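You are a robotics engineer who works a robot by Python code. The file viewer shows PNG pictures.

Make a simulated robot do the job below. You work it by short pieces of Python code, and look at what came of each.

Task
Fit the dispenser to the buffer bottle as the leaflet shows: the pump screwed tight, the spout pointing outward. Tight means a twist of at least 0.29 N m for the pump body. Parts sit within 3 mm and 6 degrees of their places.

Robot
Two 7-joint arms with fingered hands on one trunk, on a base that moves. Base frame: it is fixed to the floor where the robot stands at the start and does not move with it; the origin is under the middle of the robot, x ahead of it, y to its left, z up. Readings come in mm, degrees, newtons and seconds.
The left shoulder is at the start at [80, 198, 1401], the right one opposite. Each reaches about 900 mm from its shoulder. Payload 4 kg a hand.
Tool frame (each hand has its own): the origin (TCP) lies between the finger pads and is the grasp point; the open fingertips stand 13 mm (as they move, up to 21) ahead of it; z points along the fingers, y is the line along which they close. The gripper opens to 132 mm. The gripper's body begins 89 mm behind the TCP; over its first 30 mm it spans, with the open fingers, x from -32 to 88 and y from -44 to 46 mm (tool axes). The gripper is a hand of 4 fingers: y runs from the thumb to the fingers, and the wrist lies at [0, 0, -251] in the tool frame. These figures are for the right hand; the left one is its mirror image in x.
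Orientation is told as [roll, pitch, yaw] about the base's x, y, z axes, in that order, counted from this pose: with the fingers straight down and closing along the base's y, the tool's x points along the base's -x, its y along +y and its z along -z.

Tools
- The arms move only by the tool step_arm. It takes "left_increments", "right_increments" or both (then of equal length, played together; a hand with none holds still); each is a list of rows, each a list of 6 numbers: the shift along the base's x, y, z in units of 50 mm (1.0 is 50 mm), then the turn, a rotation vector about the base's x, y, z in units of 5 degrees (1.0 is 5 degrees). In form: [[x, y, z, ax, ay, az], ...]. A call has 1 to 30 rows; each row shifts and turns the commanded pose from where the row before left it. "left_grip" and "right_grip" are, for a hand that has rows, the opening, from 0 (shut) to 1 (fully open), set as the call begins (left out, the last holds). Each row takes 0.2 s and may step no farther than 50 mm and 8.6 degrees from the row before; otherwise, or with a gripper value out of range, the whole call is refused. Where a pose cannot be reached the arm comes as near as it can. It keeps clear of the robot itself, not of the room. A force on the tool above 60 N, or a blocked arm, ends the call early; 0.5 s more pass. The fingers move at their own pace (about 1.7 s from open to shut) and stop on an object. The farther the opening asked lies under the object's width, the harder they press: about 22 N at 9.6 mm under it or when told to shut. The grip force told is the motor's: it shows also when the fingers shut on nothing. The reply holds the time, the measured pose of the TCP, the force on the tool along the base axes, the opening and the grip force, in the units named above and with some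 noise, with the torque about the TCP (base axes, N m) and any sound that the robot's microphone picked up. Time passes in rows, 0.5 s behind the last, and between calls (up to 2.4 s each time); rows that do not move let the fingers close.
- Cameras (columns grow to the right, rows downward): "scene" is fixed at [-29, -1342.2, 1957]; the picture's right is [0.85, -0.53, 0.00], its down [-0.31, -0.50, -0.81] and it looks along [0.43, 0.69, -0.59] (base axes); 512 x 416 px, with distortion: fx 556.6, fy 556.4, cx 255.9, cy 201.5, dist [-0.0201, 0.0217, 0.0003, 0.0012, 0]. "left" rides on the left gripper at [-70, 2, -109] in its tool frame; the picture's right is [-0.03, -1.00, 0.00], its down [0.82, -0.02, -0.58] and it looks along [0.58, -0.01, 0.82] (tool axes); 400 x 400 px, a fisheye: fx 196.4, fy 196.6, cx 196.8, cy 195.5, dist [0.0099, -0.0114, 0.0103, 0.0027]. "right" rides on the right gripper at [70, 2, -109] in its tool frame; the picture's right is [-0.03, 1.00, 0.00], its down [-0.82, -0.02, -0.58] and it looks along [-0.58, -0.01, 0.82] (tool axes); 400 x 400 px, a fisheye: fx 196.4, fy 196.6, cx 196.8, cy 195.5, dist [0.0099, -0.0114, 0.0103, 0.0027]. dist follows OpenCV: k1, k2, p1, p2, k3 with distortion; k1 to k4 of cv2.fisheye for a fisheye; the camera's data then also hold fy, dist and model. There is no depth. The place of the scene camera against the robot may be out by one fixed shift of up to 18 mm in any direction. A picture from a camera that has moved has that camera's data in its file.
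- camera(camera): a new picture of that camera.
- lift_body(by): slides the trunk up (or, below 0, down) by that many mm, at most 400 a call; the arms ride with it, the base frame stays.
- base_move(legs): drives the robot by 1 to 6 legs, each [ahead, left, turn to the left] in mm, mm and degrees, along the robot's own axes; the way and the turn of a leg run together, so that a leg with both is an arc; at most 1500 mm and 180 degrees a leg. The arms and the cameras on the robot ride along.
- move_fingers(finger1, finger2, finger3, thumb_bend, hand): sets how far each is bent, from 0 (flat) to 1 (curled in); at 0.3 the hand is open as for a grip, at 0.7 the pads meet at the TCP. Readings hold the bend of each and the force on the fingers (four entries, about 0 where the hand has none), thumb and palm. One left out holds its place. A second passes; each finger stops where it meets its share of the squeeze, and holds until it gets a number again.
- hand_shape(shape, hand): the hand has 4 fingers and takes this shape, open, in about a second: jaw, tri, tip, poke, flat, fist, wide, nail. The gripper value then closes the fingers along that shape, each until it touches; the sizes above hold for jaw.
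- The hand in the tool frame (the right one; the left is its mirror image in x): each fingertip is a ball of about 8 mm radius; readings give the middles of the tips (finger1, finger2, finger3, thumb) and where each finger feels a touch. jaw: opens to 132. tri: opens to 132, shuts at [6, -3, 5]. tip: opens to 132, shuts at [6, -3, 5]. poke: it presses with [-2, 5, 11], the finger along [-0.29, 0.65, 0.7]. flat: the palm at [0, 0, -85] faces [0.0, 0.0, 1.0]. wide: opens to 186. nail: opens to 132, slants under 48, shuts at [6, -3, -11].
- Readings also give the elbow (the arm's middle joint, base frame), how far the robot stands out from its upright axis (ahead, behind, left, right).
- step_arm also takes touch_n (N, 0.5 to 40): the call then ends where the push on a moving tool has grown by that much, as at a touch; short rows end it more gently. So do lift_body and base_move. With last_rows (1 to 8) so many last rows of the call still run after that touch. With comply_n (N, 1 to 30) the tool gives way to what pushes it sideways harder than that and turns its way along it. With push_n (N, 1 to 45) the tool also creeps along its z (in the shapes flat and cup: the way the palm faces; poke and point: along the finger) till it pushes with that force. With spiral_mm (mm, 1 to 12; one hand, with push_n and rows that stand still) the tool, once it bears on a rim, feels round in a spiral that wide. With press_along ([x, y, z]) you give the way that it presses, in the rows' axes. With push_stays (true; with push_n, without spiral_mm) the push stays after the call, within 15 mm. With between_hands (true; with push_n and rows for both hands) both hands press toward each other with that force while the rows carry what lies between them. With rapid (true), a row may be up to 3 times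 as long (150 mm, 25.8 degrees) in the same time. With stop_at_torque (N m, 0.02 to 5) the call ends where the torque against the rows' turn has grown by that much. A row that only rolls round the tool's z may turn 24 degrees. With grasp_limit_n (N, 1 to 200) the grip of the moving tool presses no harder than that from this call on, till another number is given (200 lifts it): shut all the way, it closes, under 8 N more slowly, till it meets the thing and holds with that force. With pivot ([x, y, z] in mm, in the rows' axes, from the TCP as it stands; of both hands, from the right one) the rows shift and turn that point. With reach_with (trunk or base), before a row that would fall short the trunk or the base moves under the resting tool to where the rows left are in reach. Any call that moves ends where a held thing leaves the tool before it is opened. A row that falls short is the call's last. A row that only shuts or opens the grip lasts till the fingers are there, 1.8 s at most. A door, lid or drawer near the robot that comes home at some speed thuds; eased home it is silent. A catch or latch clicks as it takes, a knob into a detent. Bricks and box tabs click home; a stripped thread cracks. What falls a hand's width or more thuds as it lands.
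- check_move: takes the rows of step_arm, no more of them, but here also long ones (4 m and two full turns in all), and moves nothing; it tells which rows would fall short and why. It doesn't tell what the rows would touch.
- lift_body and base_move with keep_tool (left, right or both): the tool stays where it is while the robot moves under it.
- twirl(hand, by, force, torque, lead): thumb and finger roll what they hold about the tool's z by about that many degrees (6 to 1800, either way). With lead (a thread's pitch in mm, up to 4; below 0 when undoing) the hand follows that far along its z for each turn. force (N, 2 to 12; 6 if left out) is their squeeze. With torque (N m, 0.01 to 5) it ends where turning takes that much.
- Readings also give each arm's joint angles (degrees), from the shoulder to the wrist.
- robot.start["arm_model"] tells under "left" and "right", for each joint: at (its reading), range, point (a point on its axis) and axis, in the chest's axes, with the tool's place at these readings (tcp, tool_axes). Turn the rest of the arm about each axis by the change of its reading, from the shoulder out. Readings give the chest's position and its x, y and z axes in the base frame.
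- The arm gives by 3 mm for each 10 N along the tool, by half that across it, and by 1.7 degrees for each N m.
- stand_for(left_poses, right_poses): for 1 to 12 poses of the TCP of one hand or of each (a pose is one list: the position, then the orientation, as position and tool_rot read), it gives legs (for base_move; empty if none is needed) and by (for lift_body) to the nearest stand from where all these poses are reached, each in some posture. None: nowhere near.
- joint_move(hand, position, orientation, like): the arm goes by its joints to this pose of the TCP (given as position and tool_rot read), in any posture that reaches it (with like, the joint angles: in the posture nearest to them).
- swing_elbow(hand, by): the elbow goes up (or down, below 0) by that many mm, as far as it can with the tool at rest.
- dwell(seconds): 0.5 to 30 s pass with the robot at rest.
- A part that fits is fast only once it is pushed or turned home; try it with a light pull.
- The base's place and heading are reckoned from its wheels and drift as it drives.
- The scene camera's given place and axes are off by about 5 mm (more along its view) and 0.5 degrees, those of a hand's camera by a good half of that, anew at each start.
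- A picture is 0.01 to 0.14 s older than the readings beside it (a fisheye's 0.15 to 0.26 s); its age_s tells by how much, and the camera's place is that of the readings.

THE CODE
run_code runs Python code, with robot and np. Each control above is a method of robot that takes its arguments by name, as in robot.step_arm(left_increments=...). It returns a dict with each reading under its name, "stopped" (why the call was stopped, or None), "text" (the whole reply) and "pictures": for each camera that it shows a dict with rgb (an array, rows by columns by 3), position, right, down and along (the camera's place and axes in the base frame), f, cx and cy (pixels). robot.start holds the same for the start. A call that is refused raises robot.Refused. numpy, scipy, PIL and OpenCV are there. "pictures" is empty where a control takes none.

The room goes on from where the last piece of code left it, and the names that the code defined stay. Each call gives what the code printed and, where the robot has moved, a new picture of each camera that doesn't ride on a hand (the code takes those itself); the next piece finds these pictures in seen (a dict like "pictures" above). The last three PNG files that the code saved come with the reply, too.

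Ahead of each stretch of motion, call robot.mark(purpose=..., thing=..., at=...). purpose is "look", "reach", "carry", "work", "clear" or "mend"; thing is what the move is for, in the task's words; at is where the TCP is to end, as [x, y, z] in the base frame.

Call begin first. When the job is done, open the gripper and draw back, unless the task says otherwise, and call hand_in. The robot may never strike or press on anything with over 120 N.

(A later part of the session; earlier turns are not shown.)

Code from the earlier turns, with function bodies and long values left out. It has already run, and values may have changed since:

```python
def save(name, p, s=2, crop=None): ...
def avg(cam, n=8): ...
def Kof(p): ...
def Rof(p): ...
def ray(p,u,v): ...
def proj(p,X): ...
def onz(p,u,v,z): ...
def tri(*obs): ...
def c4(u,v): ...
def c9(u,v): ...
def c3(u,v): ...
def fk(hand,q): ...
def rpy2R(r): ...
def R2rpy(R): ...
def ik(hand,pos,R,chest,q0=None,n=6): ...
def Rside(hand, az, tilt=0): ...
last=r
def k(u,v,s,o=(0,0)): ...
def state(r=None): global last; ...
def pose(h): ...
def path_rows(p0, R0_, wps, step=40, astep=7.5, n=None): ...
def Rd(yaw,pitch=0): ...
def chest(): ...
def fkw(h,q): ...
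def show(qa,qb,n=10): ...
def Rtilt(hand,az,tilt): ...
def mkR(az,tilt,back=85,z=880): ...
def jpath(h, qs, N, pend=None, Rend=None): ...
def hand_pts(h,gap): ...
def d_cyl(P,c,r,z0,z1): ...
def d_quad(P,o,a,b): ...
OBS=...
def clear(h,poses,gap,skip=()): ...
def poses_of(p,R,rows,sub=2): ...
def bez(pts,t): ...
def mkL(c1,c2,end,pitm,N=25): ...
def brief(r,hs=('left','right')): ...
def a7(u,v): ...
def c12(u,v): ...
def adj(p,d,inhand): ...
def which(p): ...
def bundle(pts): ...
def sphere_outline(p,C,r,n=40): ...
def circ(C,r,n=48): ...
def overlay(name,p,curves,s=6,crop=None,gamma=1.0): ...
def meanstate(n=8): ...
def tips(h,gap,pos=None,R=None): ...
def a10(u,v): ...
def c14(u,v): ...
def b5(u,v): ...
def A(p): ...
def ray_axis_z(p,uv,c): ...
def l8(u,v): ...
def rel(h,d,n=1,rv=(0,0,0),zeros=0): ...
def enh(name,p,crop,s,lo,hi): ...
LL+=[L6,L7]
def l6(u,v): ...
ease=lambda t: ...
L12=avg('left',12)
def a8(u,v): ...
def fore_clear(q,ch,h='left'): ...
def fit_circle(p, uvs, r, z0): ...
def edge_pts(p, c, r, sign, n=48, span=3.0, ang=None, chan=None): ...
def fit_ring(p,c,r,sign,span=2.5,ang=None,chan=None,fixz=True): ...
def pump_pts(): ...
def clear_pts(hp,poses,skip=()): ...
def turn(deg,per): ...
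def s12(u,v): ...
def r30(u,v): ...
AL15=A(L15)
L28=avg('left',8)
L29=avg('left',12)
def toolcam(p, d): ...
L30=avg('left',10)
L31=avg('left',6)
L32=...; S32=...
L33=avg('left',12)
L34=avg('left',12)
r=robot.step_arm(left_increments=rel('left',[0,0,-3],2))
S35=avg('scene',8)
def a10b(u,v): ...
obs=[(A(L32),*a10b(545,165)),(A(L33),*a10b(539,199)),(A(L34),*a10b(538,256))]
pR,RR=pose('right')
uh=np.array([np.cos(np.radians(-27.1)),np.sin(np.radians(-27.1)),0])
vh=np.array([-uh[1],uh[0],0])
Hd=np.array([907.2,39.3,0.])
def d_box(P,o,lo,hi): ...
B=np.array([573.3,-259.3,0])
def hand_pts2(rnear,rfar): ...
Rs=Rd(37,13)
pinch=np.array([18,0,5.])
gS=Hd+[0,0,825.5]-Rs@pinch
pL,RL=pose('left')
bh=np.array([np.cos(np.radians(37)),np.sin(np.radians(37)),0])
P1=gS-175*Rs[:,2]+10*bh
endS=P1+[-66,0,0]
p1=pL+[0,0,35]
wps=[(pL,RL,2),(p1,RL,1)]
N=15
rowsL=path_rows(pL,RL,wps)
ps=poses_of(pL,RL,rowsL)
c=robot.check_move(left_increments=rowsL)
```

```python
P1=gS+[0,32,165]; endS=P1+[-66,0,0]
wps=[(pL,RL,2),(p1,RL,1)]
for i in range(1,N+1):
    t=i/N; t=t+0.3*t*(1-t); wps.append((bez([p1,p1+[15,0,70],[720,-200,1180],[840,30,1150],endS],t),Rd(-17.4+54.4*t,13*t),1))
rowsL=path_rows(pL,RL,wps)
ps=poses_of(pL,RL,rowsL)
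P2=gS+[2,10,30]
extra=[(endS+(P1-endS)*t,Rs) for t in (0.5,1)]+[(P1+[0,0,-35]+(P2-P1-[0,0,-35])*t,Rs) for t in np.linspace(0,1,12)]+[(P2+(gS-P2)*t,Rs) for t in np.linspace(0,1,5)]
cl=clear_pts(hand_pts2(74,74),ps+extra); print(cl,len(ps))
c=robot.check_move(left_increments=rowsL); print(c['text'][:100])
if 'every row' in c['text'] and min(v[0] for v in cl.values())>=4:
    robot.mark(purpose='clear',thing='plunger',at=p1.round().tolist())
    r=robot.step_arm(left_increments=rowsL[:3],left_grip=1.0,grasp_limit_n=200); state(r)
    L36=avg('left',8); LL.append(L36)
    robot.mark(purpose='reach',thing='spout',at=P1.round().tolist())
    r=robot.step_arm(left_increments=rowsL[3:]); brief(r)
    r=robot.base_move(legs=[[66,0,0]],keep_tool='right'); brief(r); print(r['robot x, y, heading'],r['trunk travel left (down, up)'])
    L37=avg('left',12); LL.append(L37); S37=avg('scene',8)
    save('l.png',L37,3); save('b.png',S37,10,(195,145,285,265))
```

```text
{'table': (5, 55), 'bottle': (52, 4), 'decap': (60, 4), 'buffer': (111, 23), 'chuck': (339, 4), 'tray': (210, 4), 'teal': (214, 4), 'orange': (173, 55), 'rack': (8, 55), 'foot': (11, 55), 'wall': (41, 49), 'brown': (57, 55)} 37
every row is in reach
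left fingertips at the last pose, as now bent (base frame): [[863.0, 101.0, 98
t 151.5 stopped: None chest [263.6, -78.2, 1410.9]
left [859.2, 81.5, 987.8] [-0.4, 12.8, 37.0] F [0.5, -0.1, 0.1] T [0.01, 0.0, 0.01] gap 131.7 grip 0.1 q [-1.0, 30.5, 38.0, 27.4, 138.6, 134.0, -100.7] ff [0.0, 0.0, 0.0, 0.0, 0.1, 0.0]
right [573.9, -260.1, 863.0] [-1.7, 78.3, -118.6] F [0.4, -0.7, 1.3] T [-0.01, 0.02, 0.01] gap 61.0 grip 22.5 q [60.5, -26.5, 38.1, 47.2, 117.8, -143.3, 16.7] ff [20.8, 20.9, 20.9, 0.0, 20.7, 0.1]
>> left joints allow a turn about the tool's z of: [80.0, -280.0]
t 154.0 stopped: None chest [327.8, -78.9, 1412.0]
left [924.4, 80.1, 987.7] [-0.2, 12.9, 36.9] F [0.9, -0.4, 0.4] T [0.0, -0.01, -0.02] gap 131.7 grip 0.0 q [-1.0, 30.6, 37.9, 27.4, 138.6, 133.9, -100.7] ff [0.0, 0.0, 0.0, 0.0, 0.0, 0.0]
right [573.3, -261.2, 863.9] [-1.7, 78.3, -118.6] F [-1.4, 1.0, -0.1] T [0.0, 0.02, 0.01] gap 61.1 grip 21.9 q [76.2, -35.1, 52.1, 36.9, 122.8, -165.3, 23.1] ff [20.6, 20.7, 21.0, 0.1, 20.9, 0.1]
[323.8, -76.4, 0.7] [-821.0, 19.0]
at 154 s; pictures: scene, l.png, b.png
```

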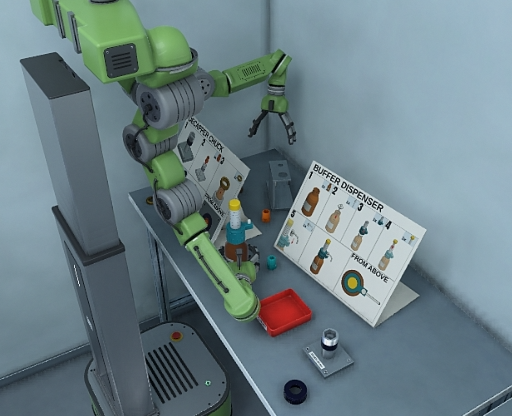

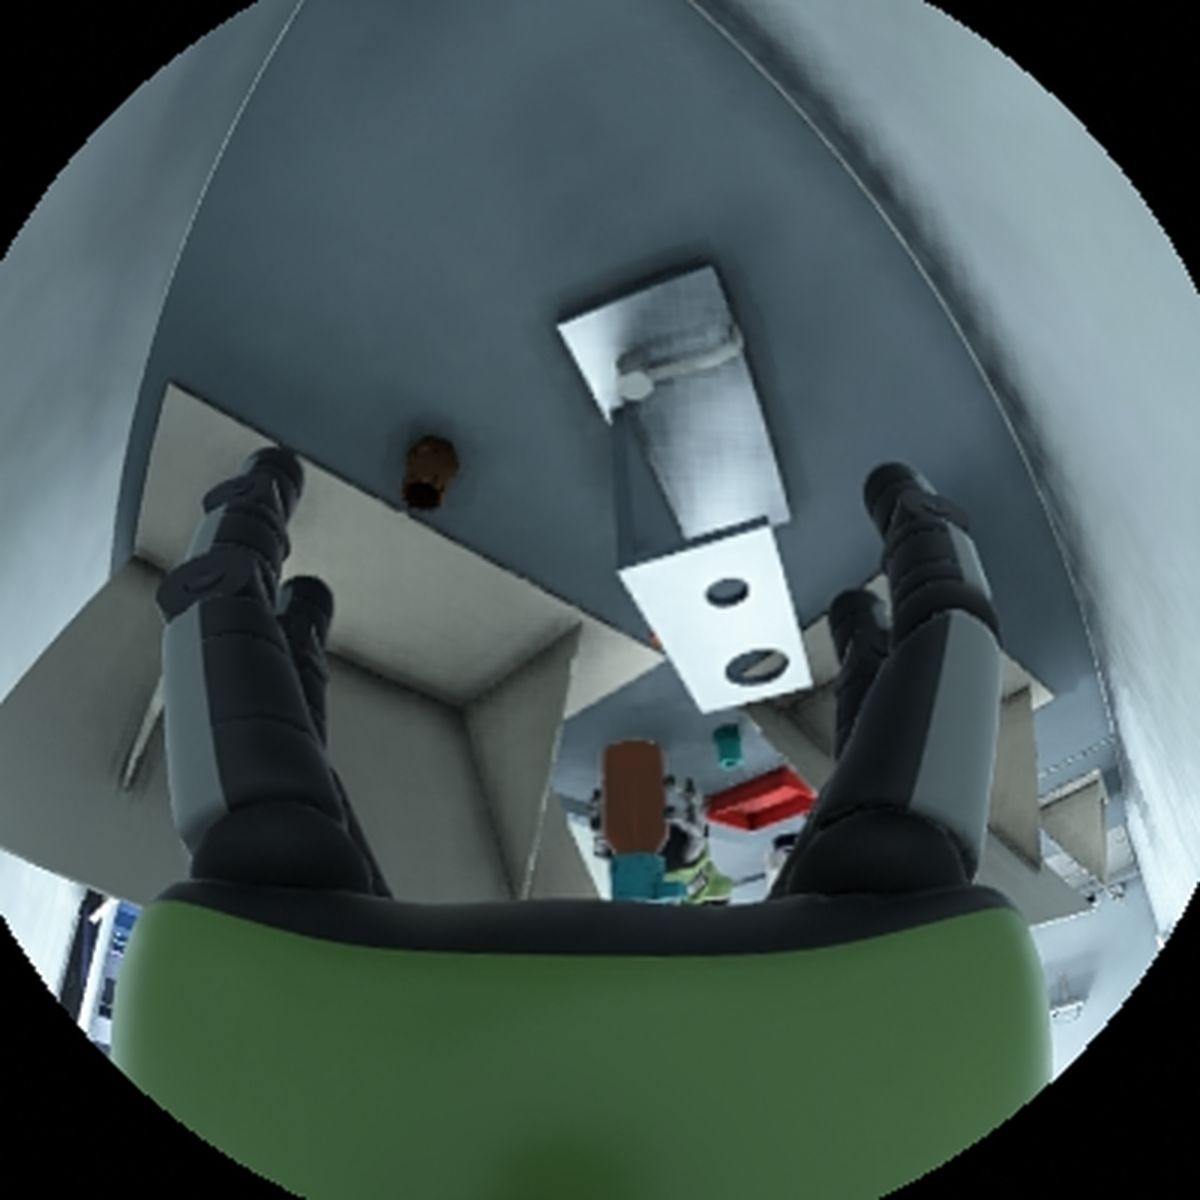

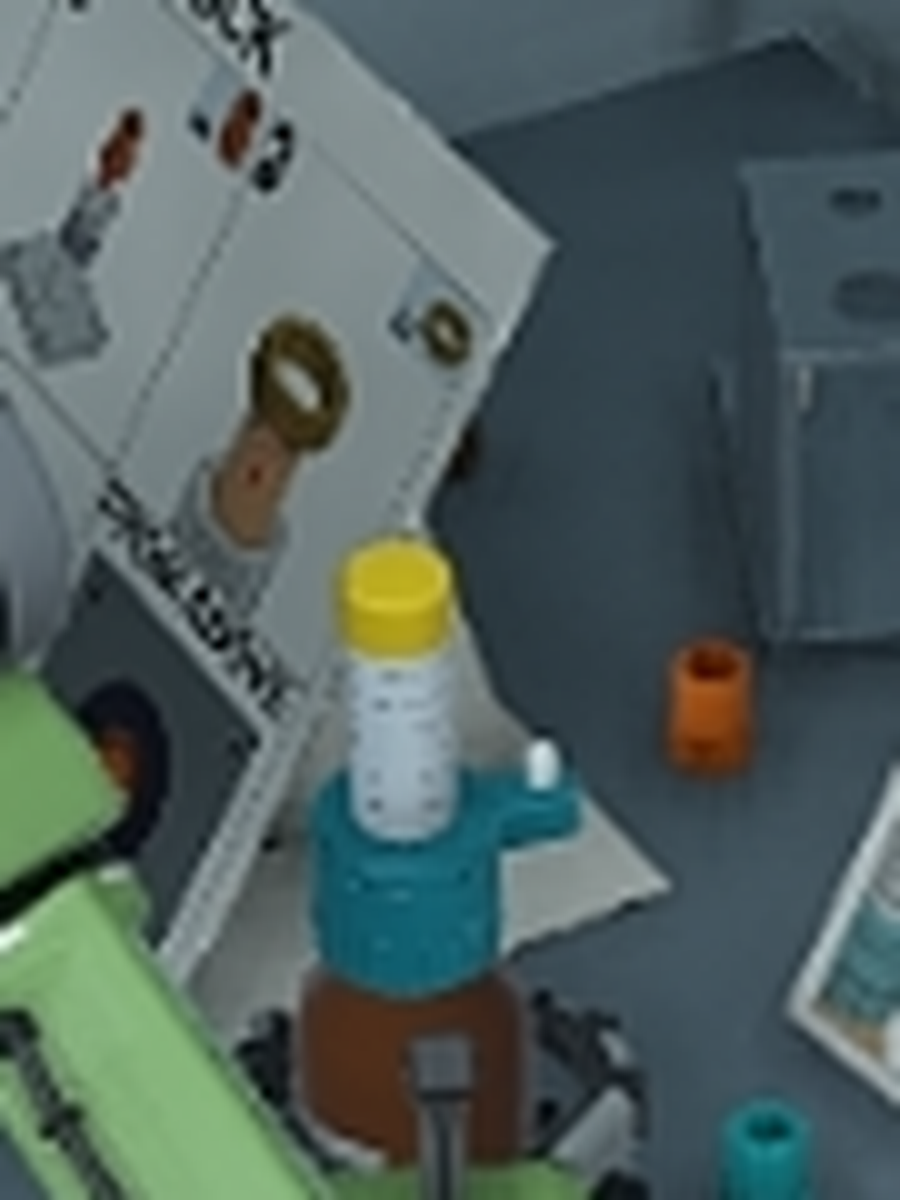

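```python
AL37=A(L37)
enh('a.png',L37,(180,80,270,200),10,20,240)
print('plate',[onz(AL37,*k(u,v,3),927) for u,v in ((617,571),(771,525),(703,713),(813,687))])
print('base',[onz(AL37,*k(u,v,3),809) for u,v in ((557,324),(712,266))])
print('head',[onz(AL37,*k(637,385,3),z) for z in (831,833.5,836)])
for p in (L29,L30,L31): print(fit_ring(A(p),[907,39,833.5],8,-1,ang=np.radians(np.linspace(10,300,30))))
pL,RL=pose('left')
rows=path_rows(pL,RL,[(P2,Rs,5),(gS,Rs,3)])
print(robot.check_move(left_increments=rows)['text'][:400])
```

```text
plate [array([878.51,  29.99, 927.  ]), array([931.86,   2.15, 927.  ]), array([823.88, -76.81, 927.  ]), array([ 876.19, -105.85,  927.  ])]
base [array([900.57,  81.29, 809.  ]), array([970.64,  44.67, 809.  ])]
head [array([906.81,  37.46, 831.  ]), array([907.73,  38.47, 833.5 ]), array([908.66,  39.48, 836.  ])]
(array([906.6,  39.4, 833.5]), np.float64(8.17), 0.41)
(array([905.81,  38.41, 833.5 ]), np.float64(8.16), 0.39)
(array([905.36,  38.07, 833.5 ]), np.float64(7.99), 0.3)
left hand would fall short: row 7, 8 (row 7: joint 5 at its end (1 is at the shoulder); short by 11.0 mm and 0.0 degrees; the last pose is in reach with the trunk moved by -150.0 mm; with reach_with the robot looks for a place from which the rows are in reach)
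left fingertips at the last pose, as now bent (base frame): [[889.0, 120.0, 816.0], [861.0, 99.0, 825.0], [950.0, -19.0, 826.0], [978.0, 3.
at 154 s; pictures: scene, a.png
```

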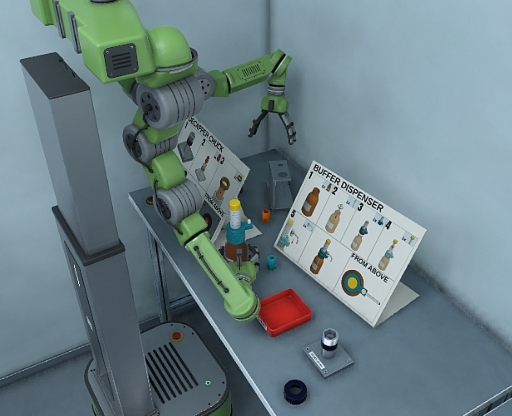

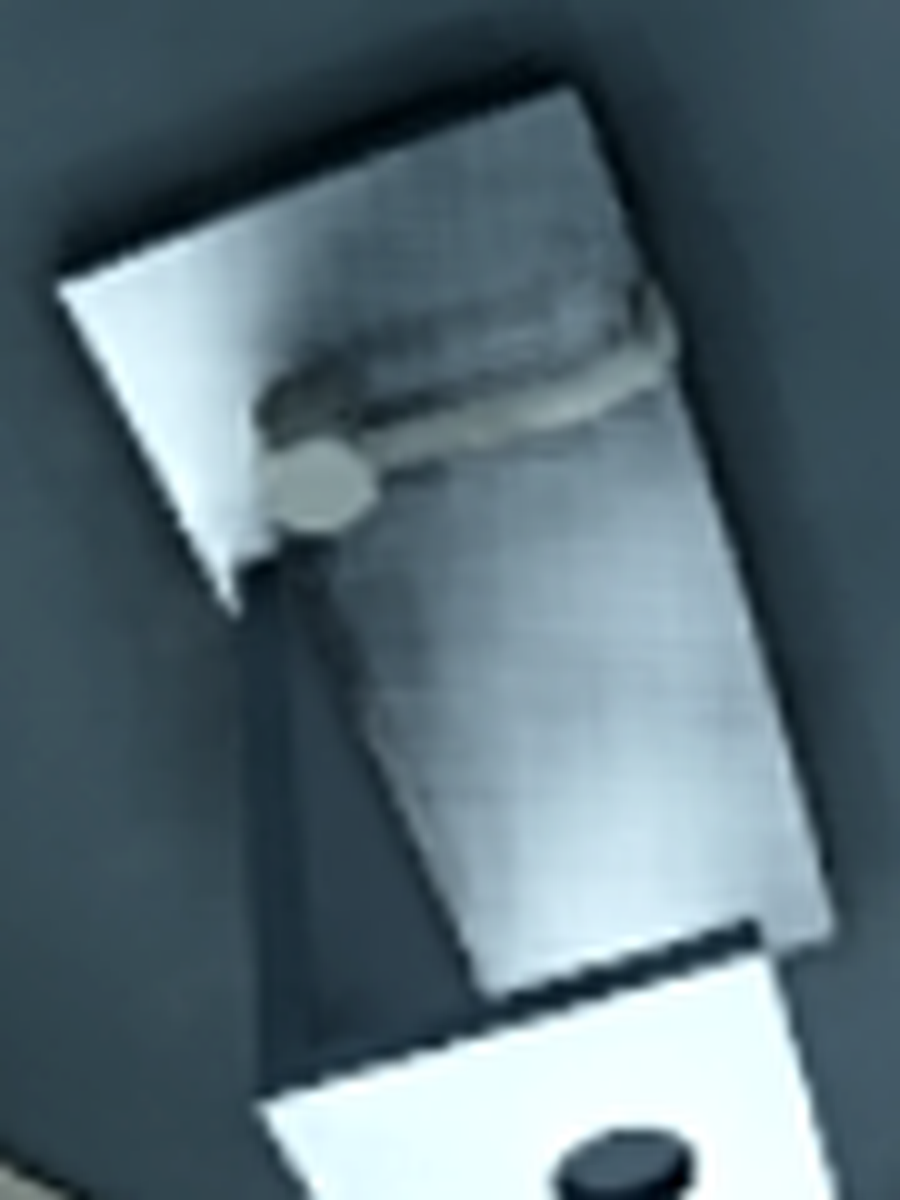

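```python
for dz in (20,30,40,55,70):
    up=np.array([0,0,dz])
    rows=path_rows(pL,RL,[(P2+up,Rs,5),(gS+up,Rs,3),(gS+up-[0,0,4],Rs,1)])
    print(dz,robot.check_move(left_increments=rows)['text'][:130].replace('\n',' '))
print(robot.check_move(right_increments=rel('right',[0,0,100],10))['text'][:200])
```

```text
20 every row is in reach left fingertips at the last pose, as now bent (base frame): [[889.0, 120.0, 832.0], [861.0, 99.0, 841.0], [9
30 every row is in reach left fingertips at the last pose, as now bent (base frame): [[889.0, 120.0, 842.0], [861.0, 99.0, 851.0], [9
40 every row is in reach left fingertips at the last pose, as now bent (base frame): [[889.0, 120.0, 852.0], [861.0, 99.0, 861.0], [9
55 every row is in reach left fingertips at the last pose, as now bent (base frame): [[889.0, 120.0, 867.0], [861.0, 99.0, 876.0], [9
70 every row is in reach left fingertips at the last pose, as now bent (base frame): [[889.0, 120.0, 882.0], [861.0, 99.0, 891.0], [9
right hand would fall short: row 9, 10 (row 9: joint 3, 6 at its end (1 is at the shoulder); short by 3.0 mm and 0.0 degrees; another posture of the arm reaches the last pose; with reach_with the robo
at 154 s; pictures: scene
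```

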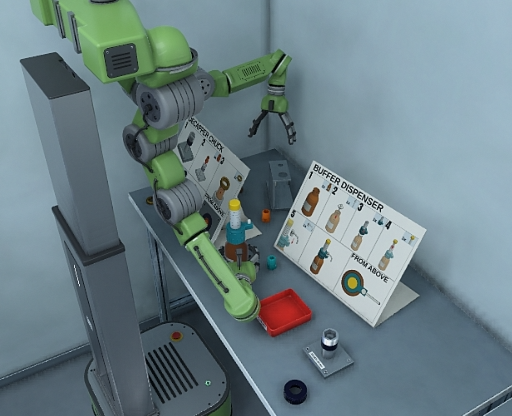

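```python
robot.mark(purpose='reach',thing='spout',at=gS.round().tolist())
r=robot.lift_body(by=-38,keep_tool='right'); brief(r)
pL,RL=pose('left')
Hd=np.array([907.0,38.8,0]); gS=Hd+[0,0,825.5]-Rs@pinch; P2=gS+[2,6,22]
rows=path_rows(pL,RL,[(P2+[0,8,35],Rs,3),(P2,Rs,2)])
print(clear_pts(hand_pts2(74,74),poses_of(pL,RL,rows,4)))
c=robot.check_move(left_increments=rows+rel('left',gS-P2,2)); print(c['text'][:150])
if 'every row' in c['text']:
    r=robot.step_arm(left_increments=rows); brief(r); print(fore_clear(np.array(r['left_joint angles']),chest()[0]))
    L38=avg('left',12); LL.append(L38); S38=avg('scene',8)
    save('l.png',L38,3); save('b.png',S38,7,(215,95,335,235))
```

```text
t 156.0 stopped: None chest [328.4, -79.0, 1408.3]
left [923.2, 81.0, 968.3] [-0.2, 12.8, 36.9] F [-0.5, -0.4, 0.3] T [0.0, 0.02, 0.05] gap 131.7 grip 0.0 q [-1.0, 31.8, 31.8, 31.7, 139.3, 132.9, -100.1] ff [0.0, 0.0, 0.0, 0.0, 0.1, 0.0]
right [573.0, -261.0, 864.2] [-1.5, 78.4, -118.5] F [0.8, 0.1, 0.0] T [-0.02, 0.01, 0.04] gap 61.1 grip 21.9 q [76.3, -37.0, 56.3, 34.0, 121.0, -163.7, 21.0] ff [21.1, 20.5, 21.1, 0.0, 20.4, 0.0]
>> right hand out of reach, approached as far as the arm can: row 1
{'table': (27, 20), 'bottle': (411, 20), 'decap': (167, 0), 'buffer': (240, 0), 'chuck': (716, 20), 'tray': (500, 20), 'teal': (387, 20), 'orange': (177, 20), 'rack': (13, 6), 'foot': (30, 20), 'wall': (42, 20), 'brown': (60, 20)}
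left hand would fall short: row 6, 7 (row 6: the arm is stretched; short by 9.0 mm and 0.0 degrees; the last pose is in reach with the trunk moved by
at 156 s; pictures: scene
```

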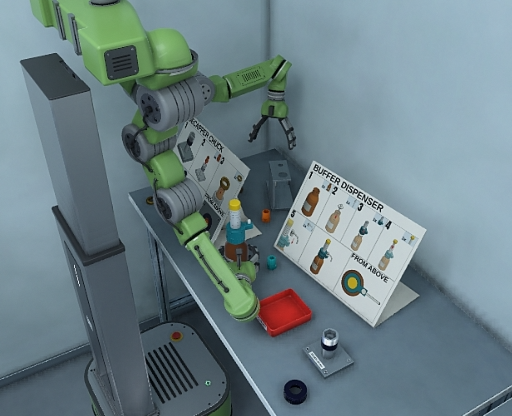

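```python
qR=np.array(last['right_joint angles']); pR,RR=pose('right'); print(last['right_elbow'],last['trunk travel left (down, up)'])
for cz in (1408,1375):
    for dq in ([0,0,0,0,0,0,0],[0,-5,25,-25,-6,8,-10]):
        e,q=ik('right',pR,RR,np.array([328.4,-79,cz]),q0=qR+dq,n=1)[0]; print(cz,e,q,(fk('right',q)[2][2:4]+[328.4,-79,cz]).round().tolist())
r=robot.swing_elbow(hand='right',by=30); brief(r); print(r['right_elbow'],r['trunk travel left (down, up)'])
```

```text
[403.6, -265.8, 1123.5] [-817.0, 23.0]
1408 0.0 [  75.  -37.   55.   35.  121. -163.   21.] [[381.0, -179.0, 1274.0], [403.0, -262.0, 1125.0]]
1408 0.0 [  75.  -38.   69.   16.  107. -149.    4.] [[380.0, -177.0, 1276.0], [411.0, -290.0, 1150.0]]
1375 0.0 [  75.  -46.   72.   27.  122. -164.   22.] [[376.0, -160.0, 1259.0], [403.0, -262.0, 1123.0]]
1375 0.0 [  75.  -46.   81.   15.  111. -154.    9.] [[376.0, -160.0, 1259.0], [409.0, -281.0, 1142.0]]
t 157.2 stopped: None chest [327.7, -80.2, 1422.4]
left [923.4, 81.1, 968.3] [-0.2, 12.9, 37.0] F [-0.7, 0.6, 0.1] T [0.03, 0.01, -0.02] gap 131.7 grip 0.0 q [-1.0, 34.2, 22.7, 38.4, 139.2, 133.1, -100.1] ff [0.0, 0.1, 0.0, 0.0, 0.0, 0.0]
right [573.0, -260.9, 863.9] [-1.4, 78.3, -118.4] F [-0.6, 0.2, 0.4] T [-0.02, -0.02, -0.03] gap 61.1 grip 21.8 q [76.3, -34.3, 63.6, 16.3, 104.4, -147.9, 0.9] ff [20.9, 20.4, 21.2, 0.0, 20.5, 0.0]
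[409.8, -294.3, 1152.7] [-817.0, 23.0]
at 157 s; pictures: scene
```

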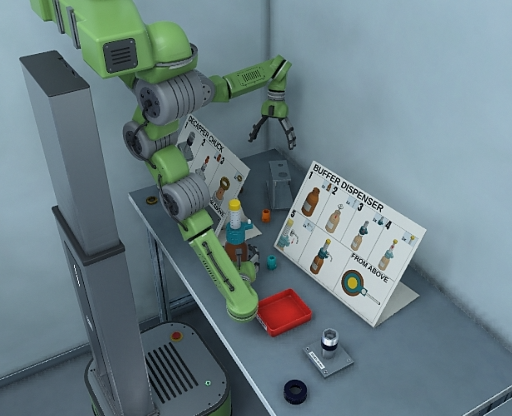

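```python
r=robot.lift_body(by=-40,keep_tool='right'); brief(r); print(r['trunk travel left (down, up)'])
pL,RL=pose('left')
rows=path_rows(pL,RL,[(P2+[0,8,35],Rs,2),(P2,Rs,2)])
print(clear_pts(hand_pts2(74,74),poses_of(pL,RL,rows,4)))
c=robot.check_move(left_increments=rows+rel('left',gS-P2-[0,0,2],2)); print(c['text'][:200])
if 'every row' in c['text']:
    r=robot.step_arm(left_increments=rows); brief(r); print(fore_clear(np.array(r['left_joint angles']),chest()[0]))
    L38=avg('left',12); LL.append(L38); S38=avg('scene',8)
    save('l.png',L38,3); save('b.png',S38,7,(215,95,335,235))
```

```text
t 158.6 stopped: None chest [328.3, -78.8, 1390.2]
left [923.2, 80.4, 928.1] [-0.2, 12.9, 37.0] F [0.1, 0.3, -0.2] T [0.03, 0.01, 0.03] gap 131.7 grip 0.1 q [-1.0, 36.5, 15.9, 43.1, 139.0, 133.3, -100.3] ff [0.1, 0.0, 0.0, 0.0, 0.0, 0.0]
right [571.3, -259.8, 863.2] [-0.9, 78.3, -118.0] F [0.1, 0.3, 0.3] T [-0.02, -0.02, -0.01] gap 61.1 grip 21.8 q [76.4, -42.9, 75.1, 16.4, 109.7, -153.1, 7.5] ff [21.1, 20.5, 21.1, 0.0, 20.4, 0.1]
[-792.0, 48.0]
{'table': (27, 16), 'bottle': (411, 16), 'decap': (183, 0), 'buffer': (250, 6), 'chuck': (716, 16), 'tray': (500, 16), 'teal': (387, 16), 'orange': (177, 16), 'rack': (13, 1), 'foot': (30, 16), 'wall': (42, 16), 'brown': (60, 16)}
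every row is in reach
left fingertips at the last pose, as now bent (base frame): [[890.0, 119.0, 814.0], [862.0, 98.0, 823.0], [951.0, -20.0, 823.0], [979.0, 1.0, 815.0]]
t 159.8 stopped: None chest [328.7, -78.5, 1382.5]
left [926.6, 56.4, 846.1] [-0.1, 12.9, 37.0] F [0.2, -0.2, 0.0] T [0.01, 0.0, 0.0] gap 131.7 grip 0.1 q [-3.5, 48.1, -1.2, 32.8, 153.5, 108.8, -85.8] ff [0.1, 0.1, 0.0, 0.0, 0.0, 0.0]
right [573.5, -261.2, 864.3] [-1.2, 78.4, -118.2] F [0.8, -0.7, 0.1] T [-0.03, -0.02, -0.04] gap 61.1 grip 21.9 q [76.3, -44.5, 77.8, 15.7, 110.7, -154.0, 8.7] ff [21.1, 20.6, 21.2, 0.0, 20.4, 0.1]
>> left joints allow a turn about the tool's z of: [90.0, -250.0]
(33, array([ 679.,  103., 1182.]))
at 160 s; pictures: scene, l.png, b.png
```

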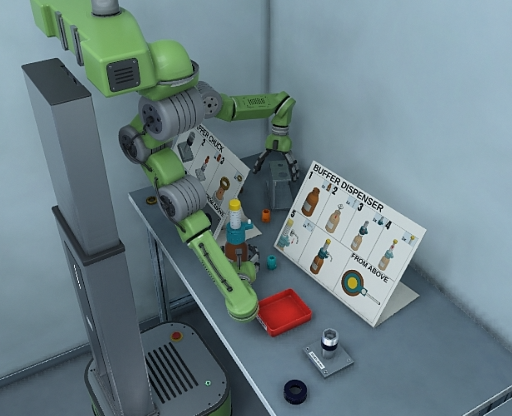

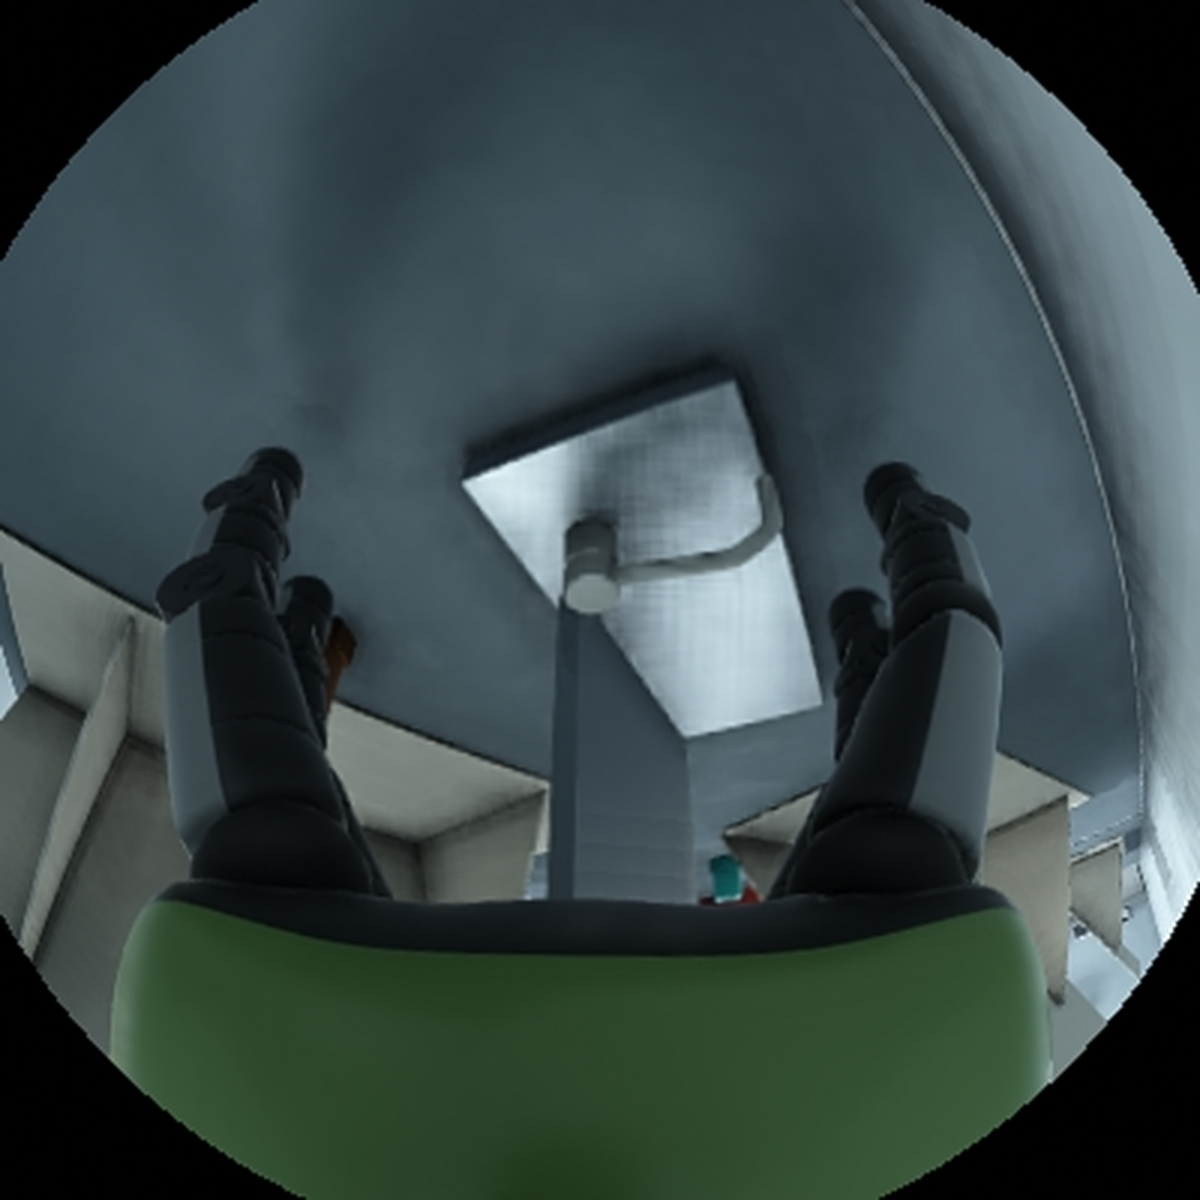

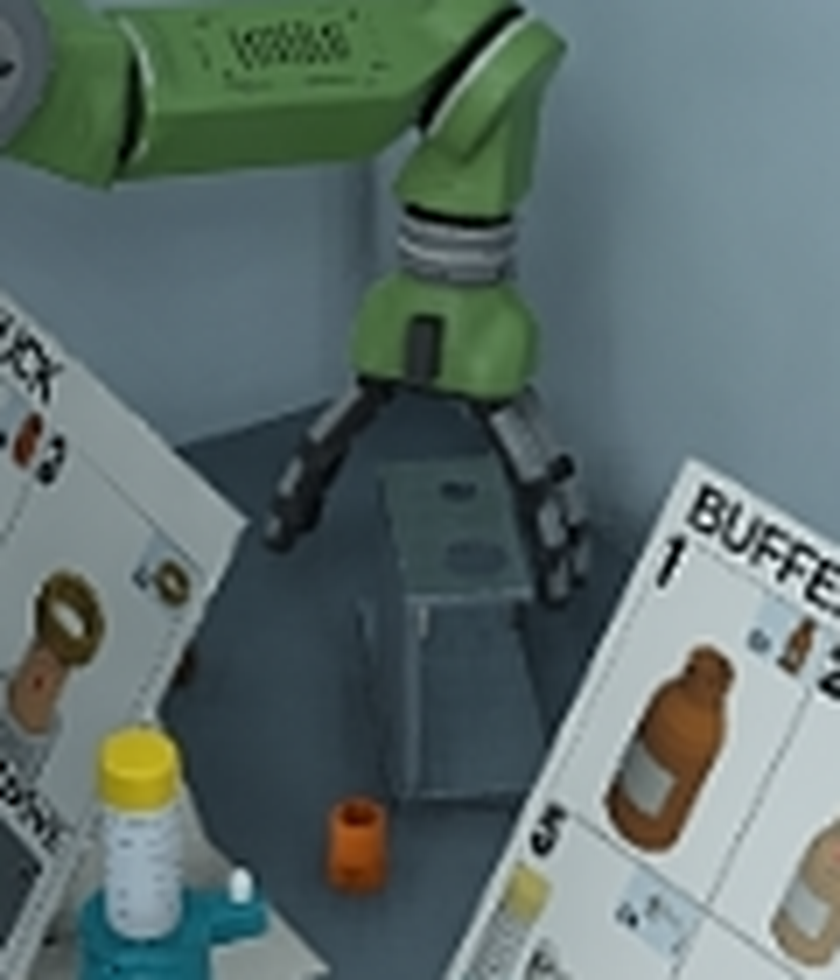

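```python
AL38=A(L38); pL,RL=pose('left')
enh('a.png',L38,(175,150,275,215),12,20,200)
def e12(u,v): return k(u,v,12,(175,150))
hp=[(AL38,*k(592,593,3)),(AL37,*k(322,487,10,(180,80))),(A(L30),*k(444,150,7,(120,70))),(A(L29),*k(408,450,13,(160,55))),(AL15,*s12(386,617))]
print(tri(*hp),tri(*hp[:4]))
for z in (831,833.5,836): print(z,fit_ring(AL38,[907,39,z],8,-1,ang=np.radians(np.linspace(10,300,30))))
print('foot',tri((AL38,*k(462,482,3)),(AL37,*k(557,324,3)),(A(L29),*k(527,200,3)),(A(L12),*a8(530,728))),tri((AL38,*k(735,379,3)),(AL37,*k(712,266,3)),(A(L29),*k(686,204,3))))
print('nozzle',tri((AL38,*k(766,480,3)),(AL15,*s12(435,755))))
print((L38['position']-pL)@RL)
c=np.array([907,38.8,0.])
overlay('b.png',AL38,[circ(c+[0,0,z],8) for z in (809,833.5)]+[np.array([c+[0,0,827]+uh*t for t in (8,20,35,55)])],12,(175,150,275,215),0.7)
```

```text
(array([906.3,  38.4, 831.9]), [0.7, 0.9, 0.8, 0.9, 0.3]) (array([906.2,  38.4, 831.3]), [0.4, 1.0, 0.7, 0.9])
831 (array([906.13,  37.49, 831.  ]), np.float64(8.23), 0.41)
833.5 (array([908.43,  39.22, 833.5 ]), np.float64(8.14), 0.42)
836 (array([910.66,  41.07, 836.  ]), np.float64(7.87), 0.4)
foot (array([900.1,  81.2, 807.9]), [0.7, 0.1, 0.6, 0.5]) (array([971.1,  45.6, 810.2]), [0.4, 0.6, 0.3])
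nozzle (array([954.6,  12.9, 807.9]), [0.6, 0.6])
[ -70.23    2.34 -108.52]
at 160 s; pictures: a.png, b.png
```

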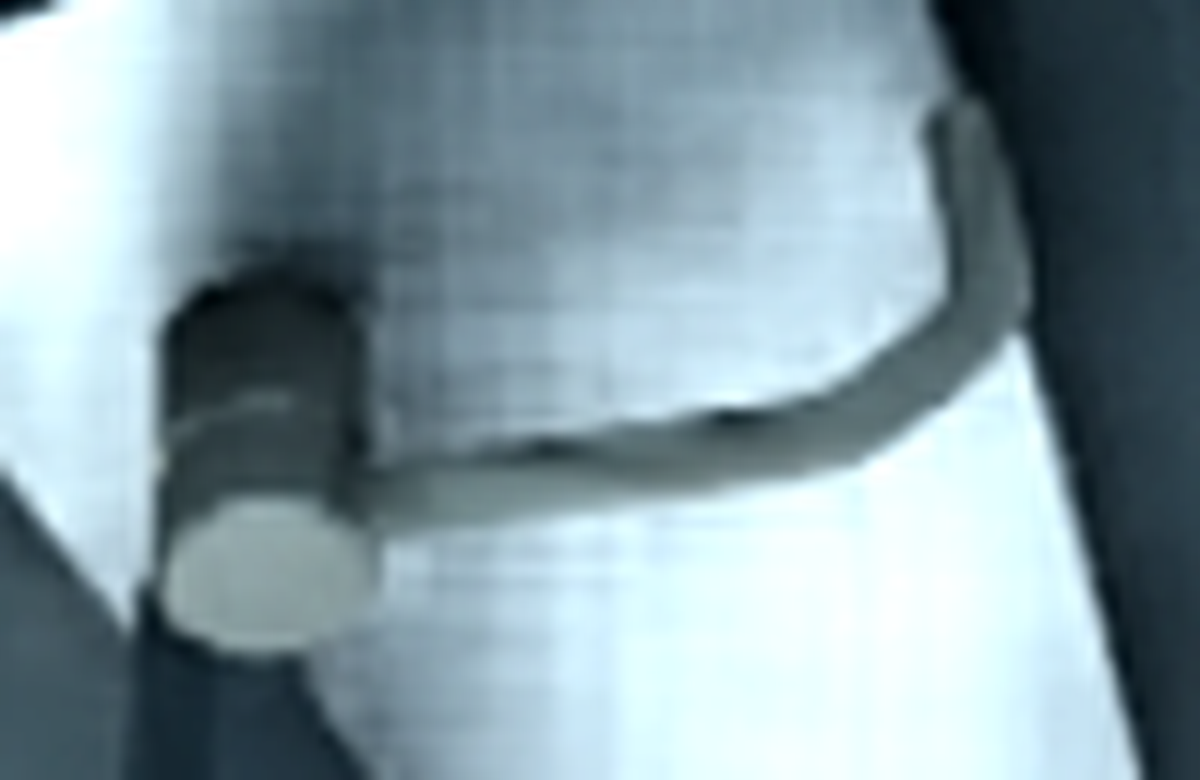

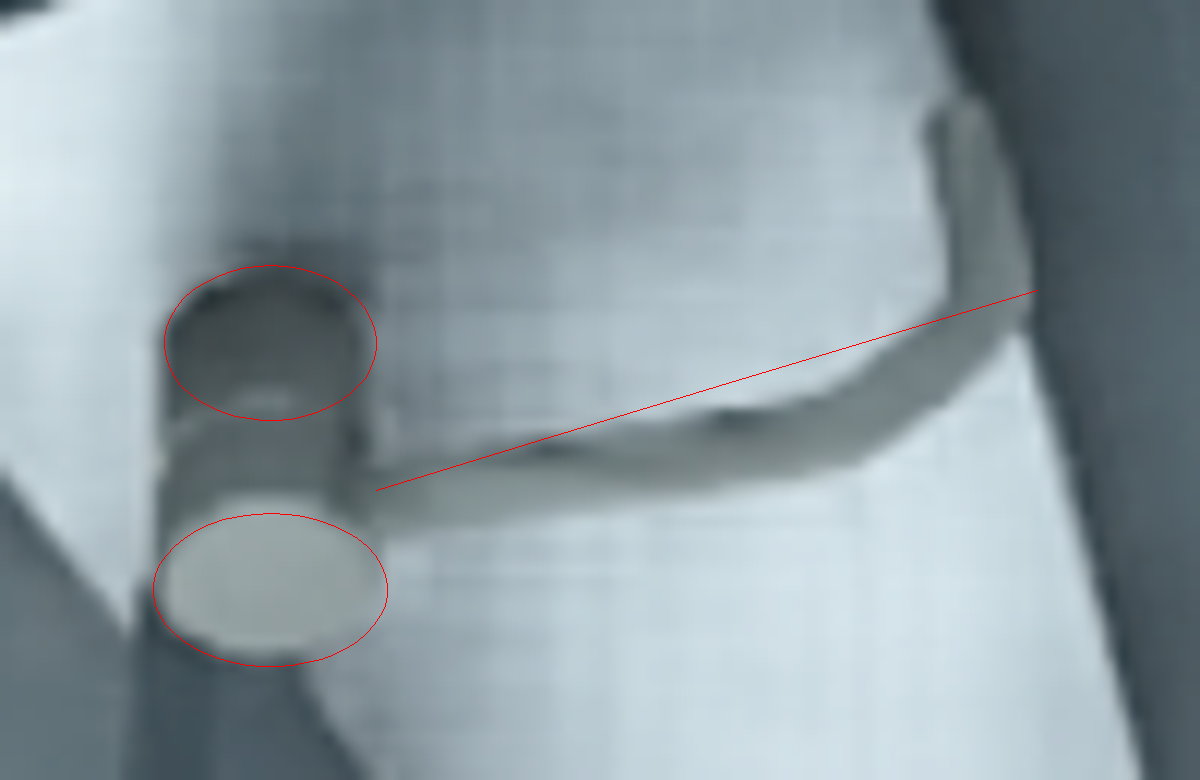

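```python
Hd=np.array([906.7,38.3,0]); gS=Hd+[0,0,824.7]-Rs@pinch; print(gS)
r=robot.step_arm(left_increments=rel('left',gS-pL,6),touch_n=3); brief(r); print(fore_clear(np.array(r['left_joint angles']),chest()[0]))
L39=avg('left',12); LL.append(L39); AL39=A(L39); pL,RL=pose('left')
c=fit_ring(AL39,[906.7,38.3,832],8,-1,ang=np.radians(np.linspace(110,300,30))); print(c,(L39['position']-pL)@RL)
hc=np.array([c[0][0],c[0][1],824.7]); print('head axis at pinch height in tool',(hc-pL)@RL)
overlay('b.png',AL39,[circ([*c[0][:2],z],7.8) for z in (809,832)]+[sphere_outline(AL39,pL+RL@np.array([18,y,5]),8) for y in (-74,-15,15,74)],5,(80,130,320,260),0.7)
```

```text
[921.61  49.53 825.52]
t 161.9 stopped: None chest [328.5, -78.5, 1382.5]
left [921.3, 49.7, 828.2] [-0.1, 12.9, 37.0] F [0.7, 0.5, 1.0] T [0.01, 0.01, -0.01] gap 131.7 grip 0.0 q [-4.2, 49.7, -4.0, 30.3, 156.1, 103.6, -83.1] ff [0.0, 0.0, 0.0, 0.1, 0.0, 0.1]
right [573.4, -261.2, 864.3] [-1.2, 78.4, -118.3] F [-0.1, -0.4, 0.3] T [0.0, 0.0, 0.02] gap 61.1 grip 21.7 q [76.3, -44.4, 77.8, 15.7, 110.7, -154.0, 8.7] ff [21.1, 20.4, 21.2, 0.0, 20.4, 0.0]
>> left joints allow a turn about the tool's z of: [90.0, -250.0]
(31, array([ 680.,   99., 1183.]))
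(array([904.45,  38.9 , 832.  ]), np.float64(8.24), 0.67) [ -69.08    2.44 -107.75]
head axis at pinch height in tool [18.67  1.53  7.86]
at 162 s; pictures: scene, b.png
```

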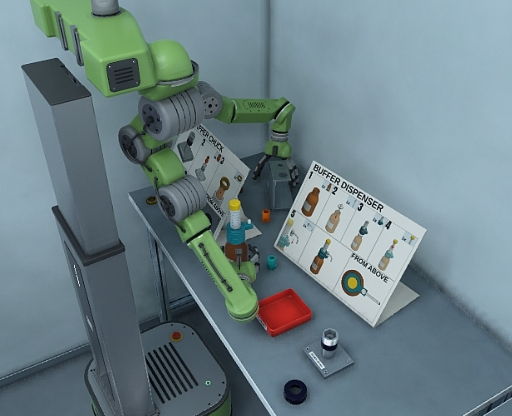

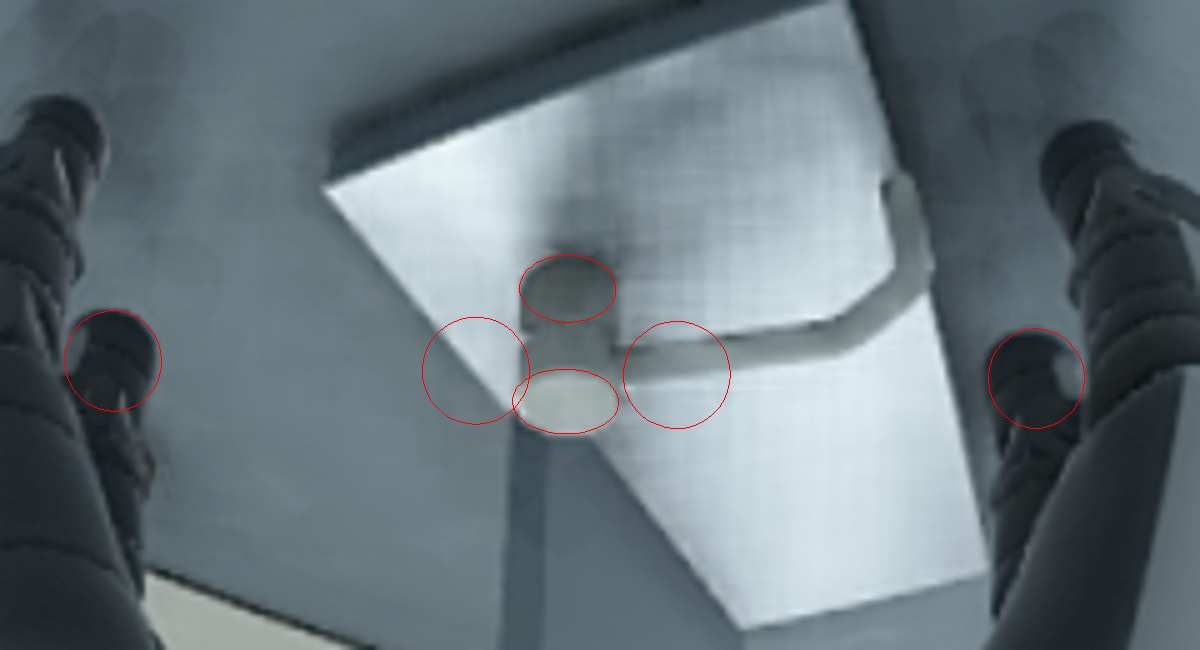

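```python
r=robot.step_arm(left_increments=rel('left',0.8*RL[:,1]+[0,0,-1.8],1),touch_n=3); brief(r,['left'])
r=robot.move_fingers(hand='left',finger2=0.75,finger3=0.75); brief(r,['left']); print(r['left_fingertips'],r.get('left_touch'),r['left_bend'])
L40=avg('left',12); LL.append(L40)
enh('a.png',L40,(140,130,290,240),8,10,200)
```

```text
t 162.6 stopped: None chest [328.5, -78.5, 1382.5]
left [919.8, 51.1, 825.3] [-0.1, 12.9, 37.0] F [-0.1, -0.7, -0.5] T [-0.01, 0.02, 0.02] gap 131.7 grip 0.1 q [-4.2, 49.7, -4.2, 30.1, 156.3, 103.2, -83.0] ff [0.1, 0.0, 0.1, 0.0, 0.0, 0.0]
>> left joints allow a turn about the tool's z of: [90.0, -250.0]
t 163.9 stopped: None chest [328.2, -78.7, 1382.5]
left [919.5, 48.8, 826.4] [-0.2, 13.0, 37.0] F [0.1, -0.4, 1.8] T [-0.08, 0.03, -0.01] gap 133.3 grip 1.0 q [-4.1, 49.6, -4.1, 30.3, 156.4, 103.3, -83.1] ff [0.0, 0.1, 1.9, 0.1, 0.0, 0.1]
[[-17.6, 73.8, 6.8], [17.6, 29.8, 11.2], [18.3, -31.7, 11.5], [-18.2, -74.2, 5.2]] [None, None, [15.0, -34.1, 19.9], None] [0.3, 0.55, 0.54, 0.32]
at 164 s; pictures: scene, a.png
```

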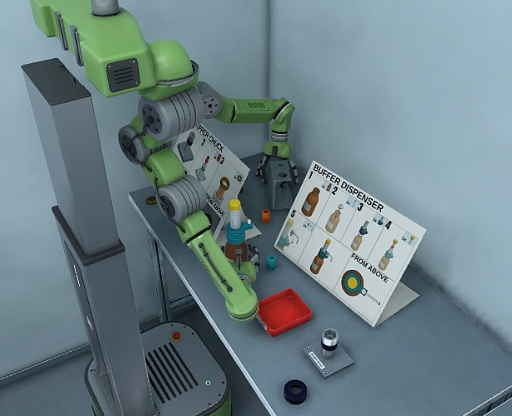

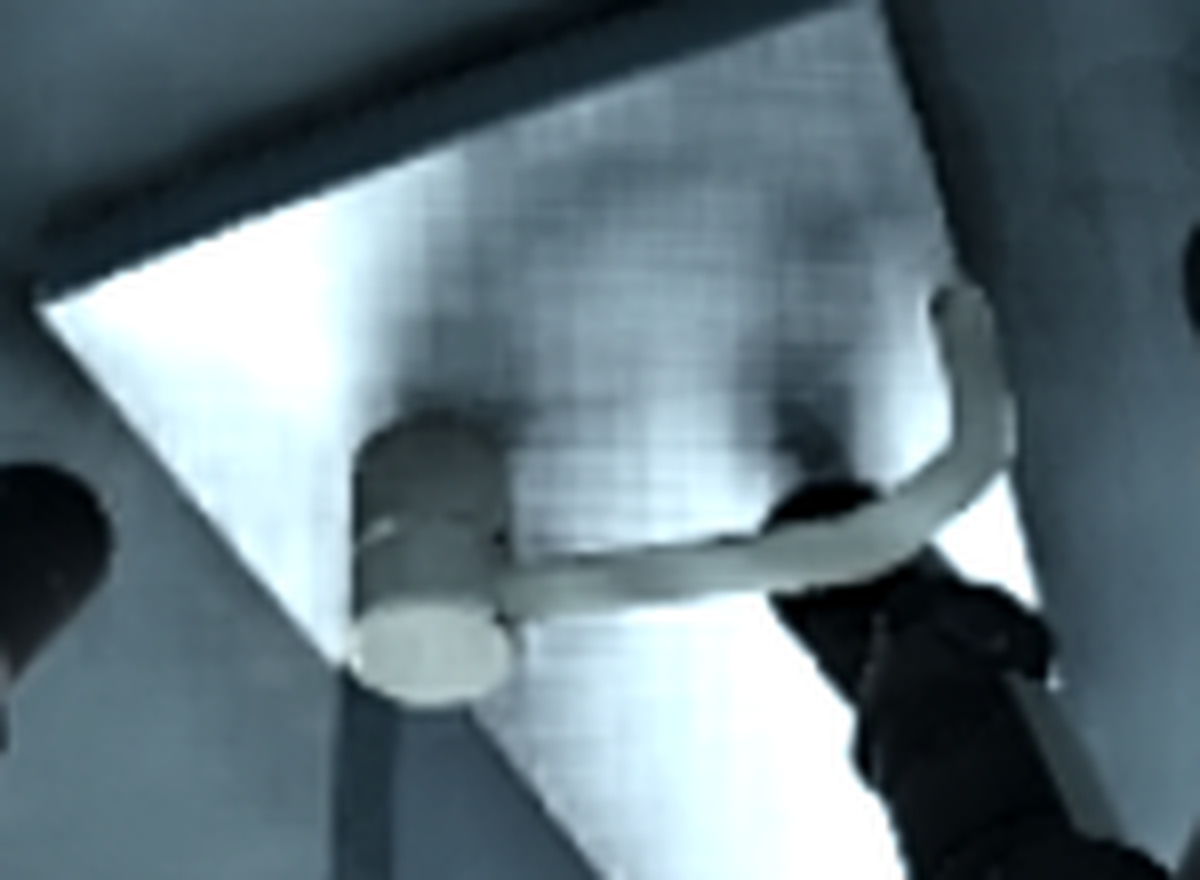

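```python
r=robot.step_arm(left_increments=rel('left',[0,0,2.5],1)); brief(r,['left']); print(r['left_fingertips'],r.get('left_touch'),r['left_bend'])
r=robot.move_fingers(hand='left',finger2=0.75,finger3=0.75); brief(r,['left']); print(r['left_fingertips'],r.get('left_touch'),r['left_bend'])
L41=avg('left',12); LL.append(L41)
enh('a.png',L41,(140,130,290,240),8,10,200)
```

```text
t 164.6 stopped: None chest [328.7, -78.9, 1382.5]
left [918.8, 49.1, 827.3] [-0.1, 12.9, 36.9] F [0.1, -0.4, 1.1] T [-0.02, 0.0, 0.0] gap 133.3 grip 5.5 q [-4.1, 48.9, -3.5, 31.1, 155.8, 104.2, -83.5] ff [0.0, 5.6, 6.3, 0.0, 0.0, 0.0]
>> left joints allow a turn about the tool's z of: [90.0, -250.0]
[[-17.6, 73.8, 6.8], [18.1, 12.2, 7.5], [18.3, -14.1, 7.7], [-18.2, -74.2, 5.2]] [None, [17.2, 6.6, 5.5], [17.5, -9.0, 6.8], None] [0.3, 0.67, 0.65, 0.33]
t 165.5 stopped: None chest [328.5, -78.7, 1382.5]
left [918.6, 49.4, 827.4] [-0.1, 12.9, 36.9] F [0.0, -1.4, 0.6] T [-0.02, -0.02, 0.02] gap 133.3 grip 6.6 q [-4.1, 48.9, -3.5, 31.1, 155.8, 104.3, -83.5] ff [0.1, 6.7, 7.2, 0.1, 0.0, 0.1]
[[-17.6, 73.8, 6.8], [18.1, 12.2, 7.5], [18.3, -14.1, 7.7], [-18.2, -74.2, 5.2]] [None, [18.7, 5.9, 5.6], [17.9, -8.7, 6.2], None] [0.3, 0.67, 0.65, 0.33]
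at 166 s; pictures: scene, a.png
```

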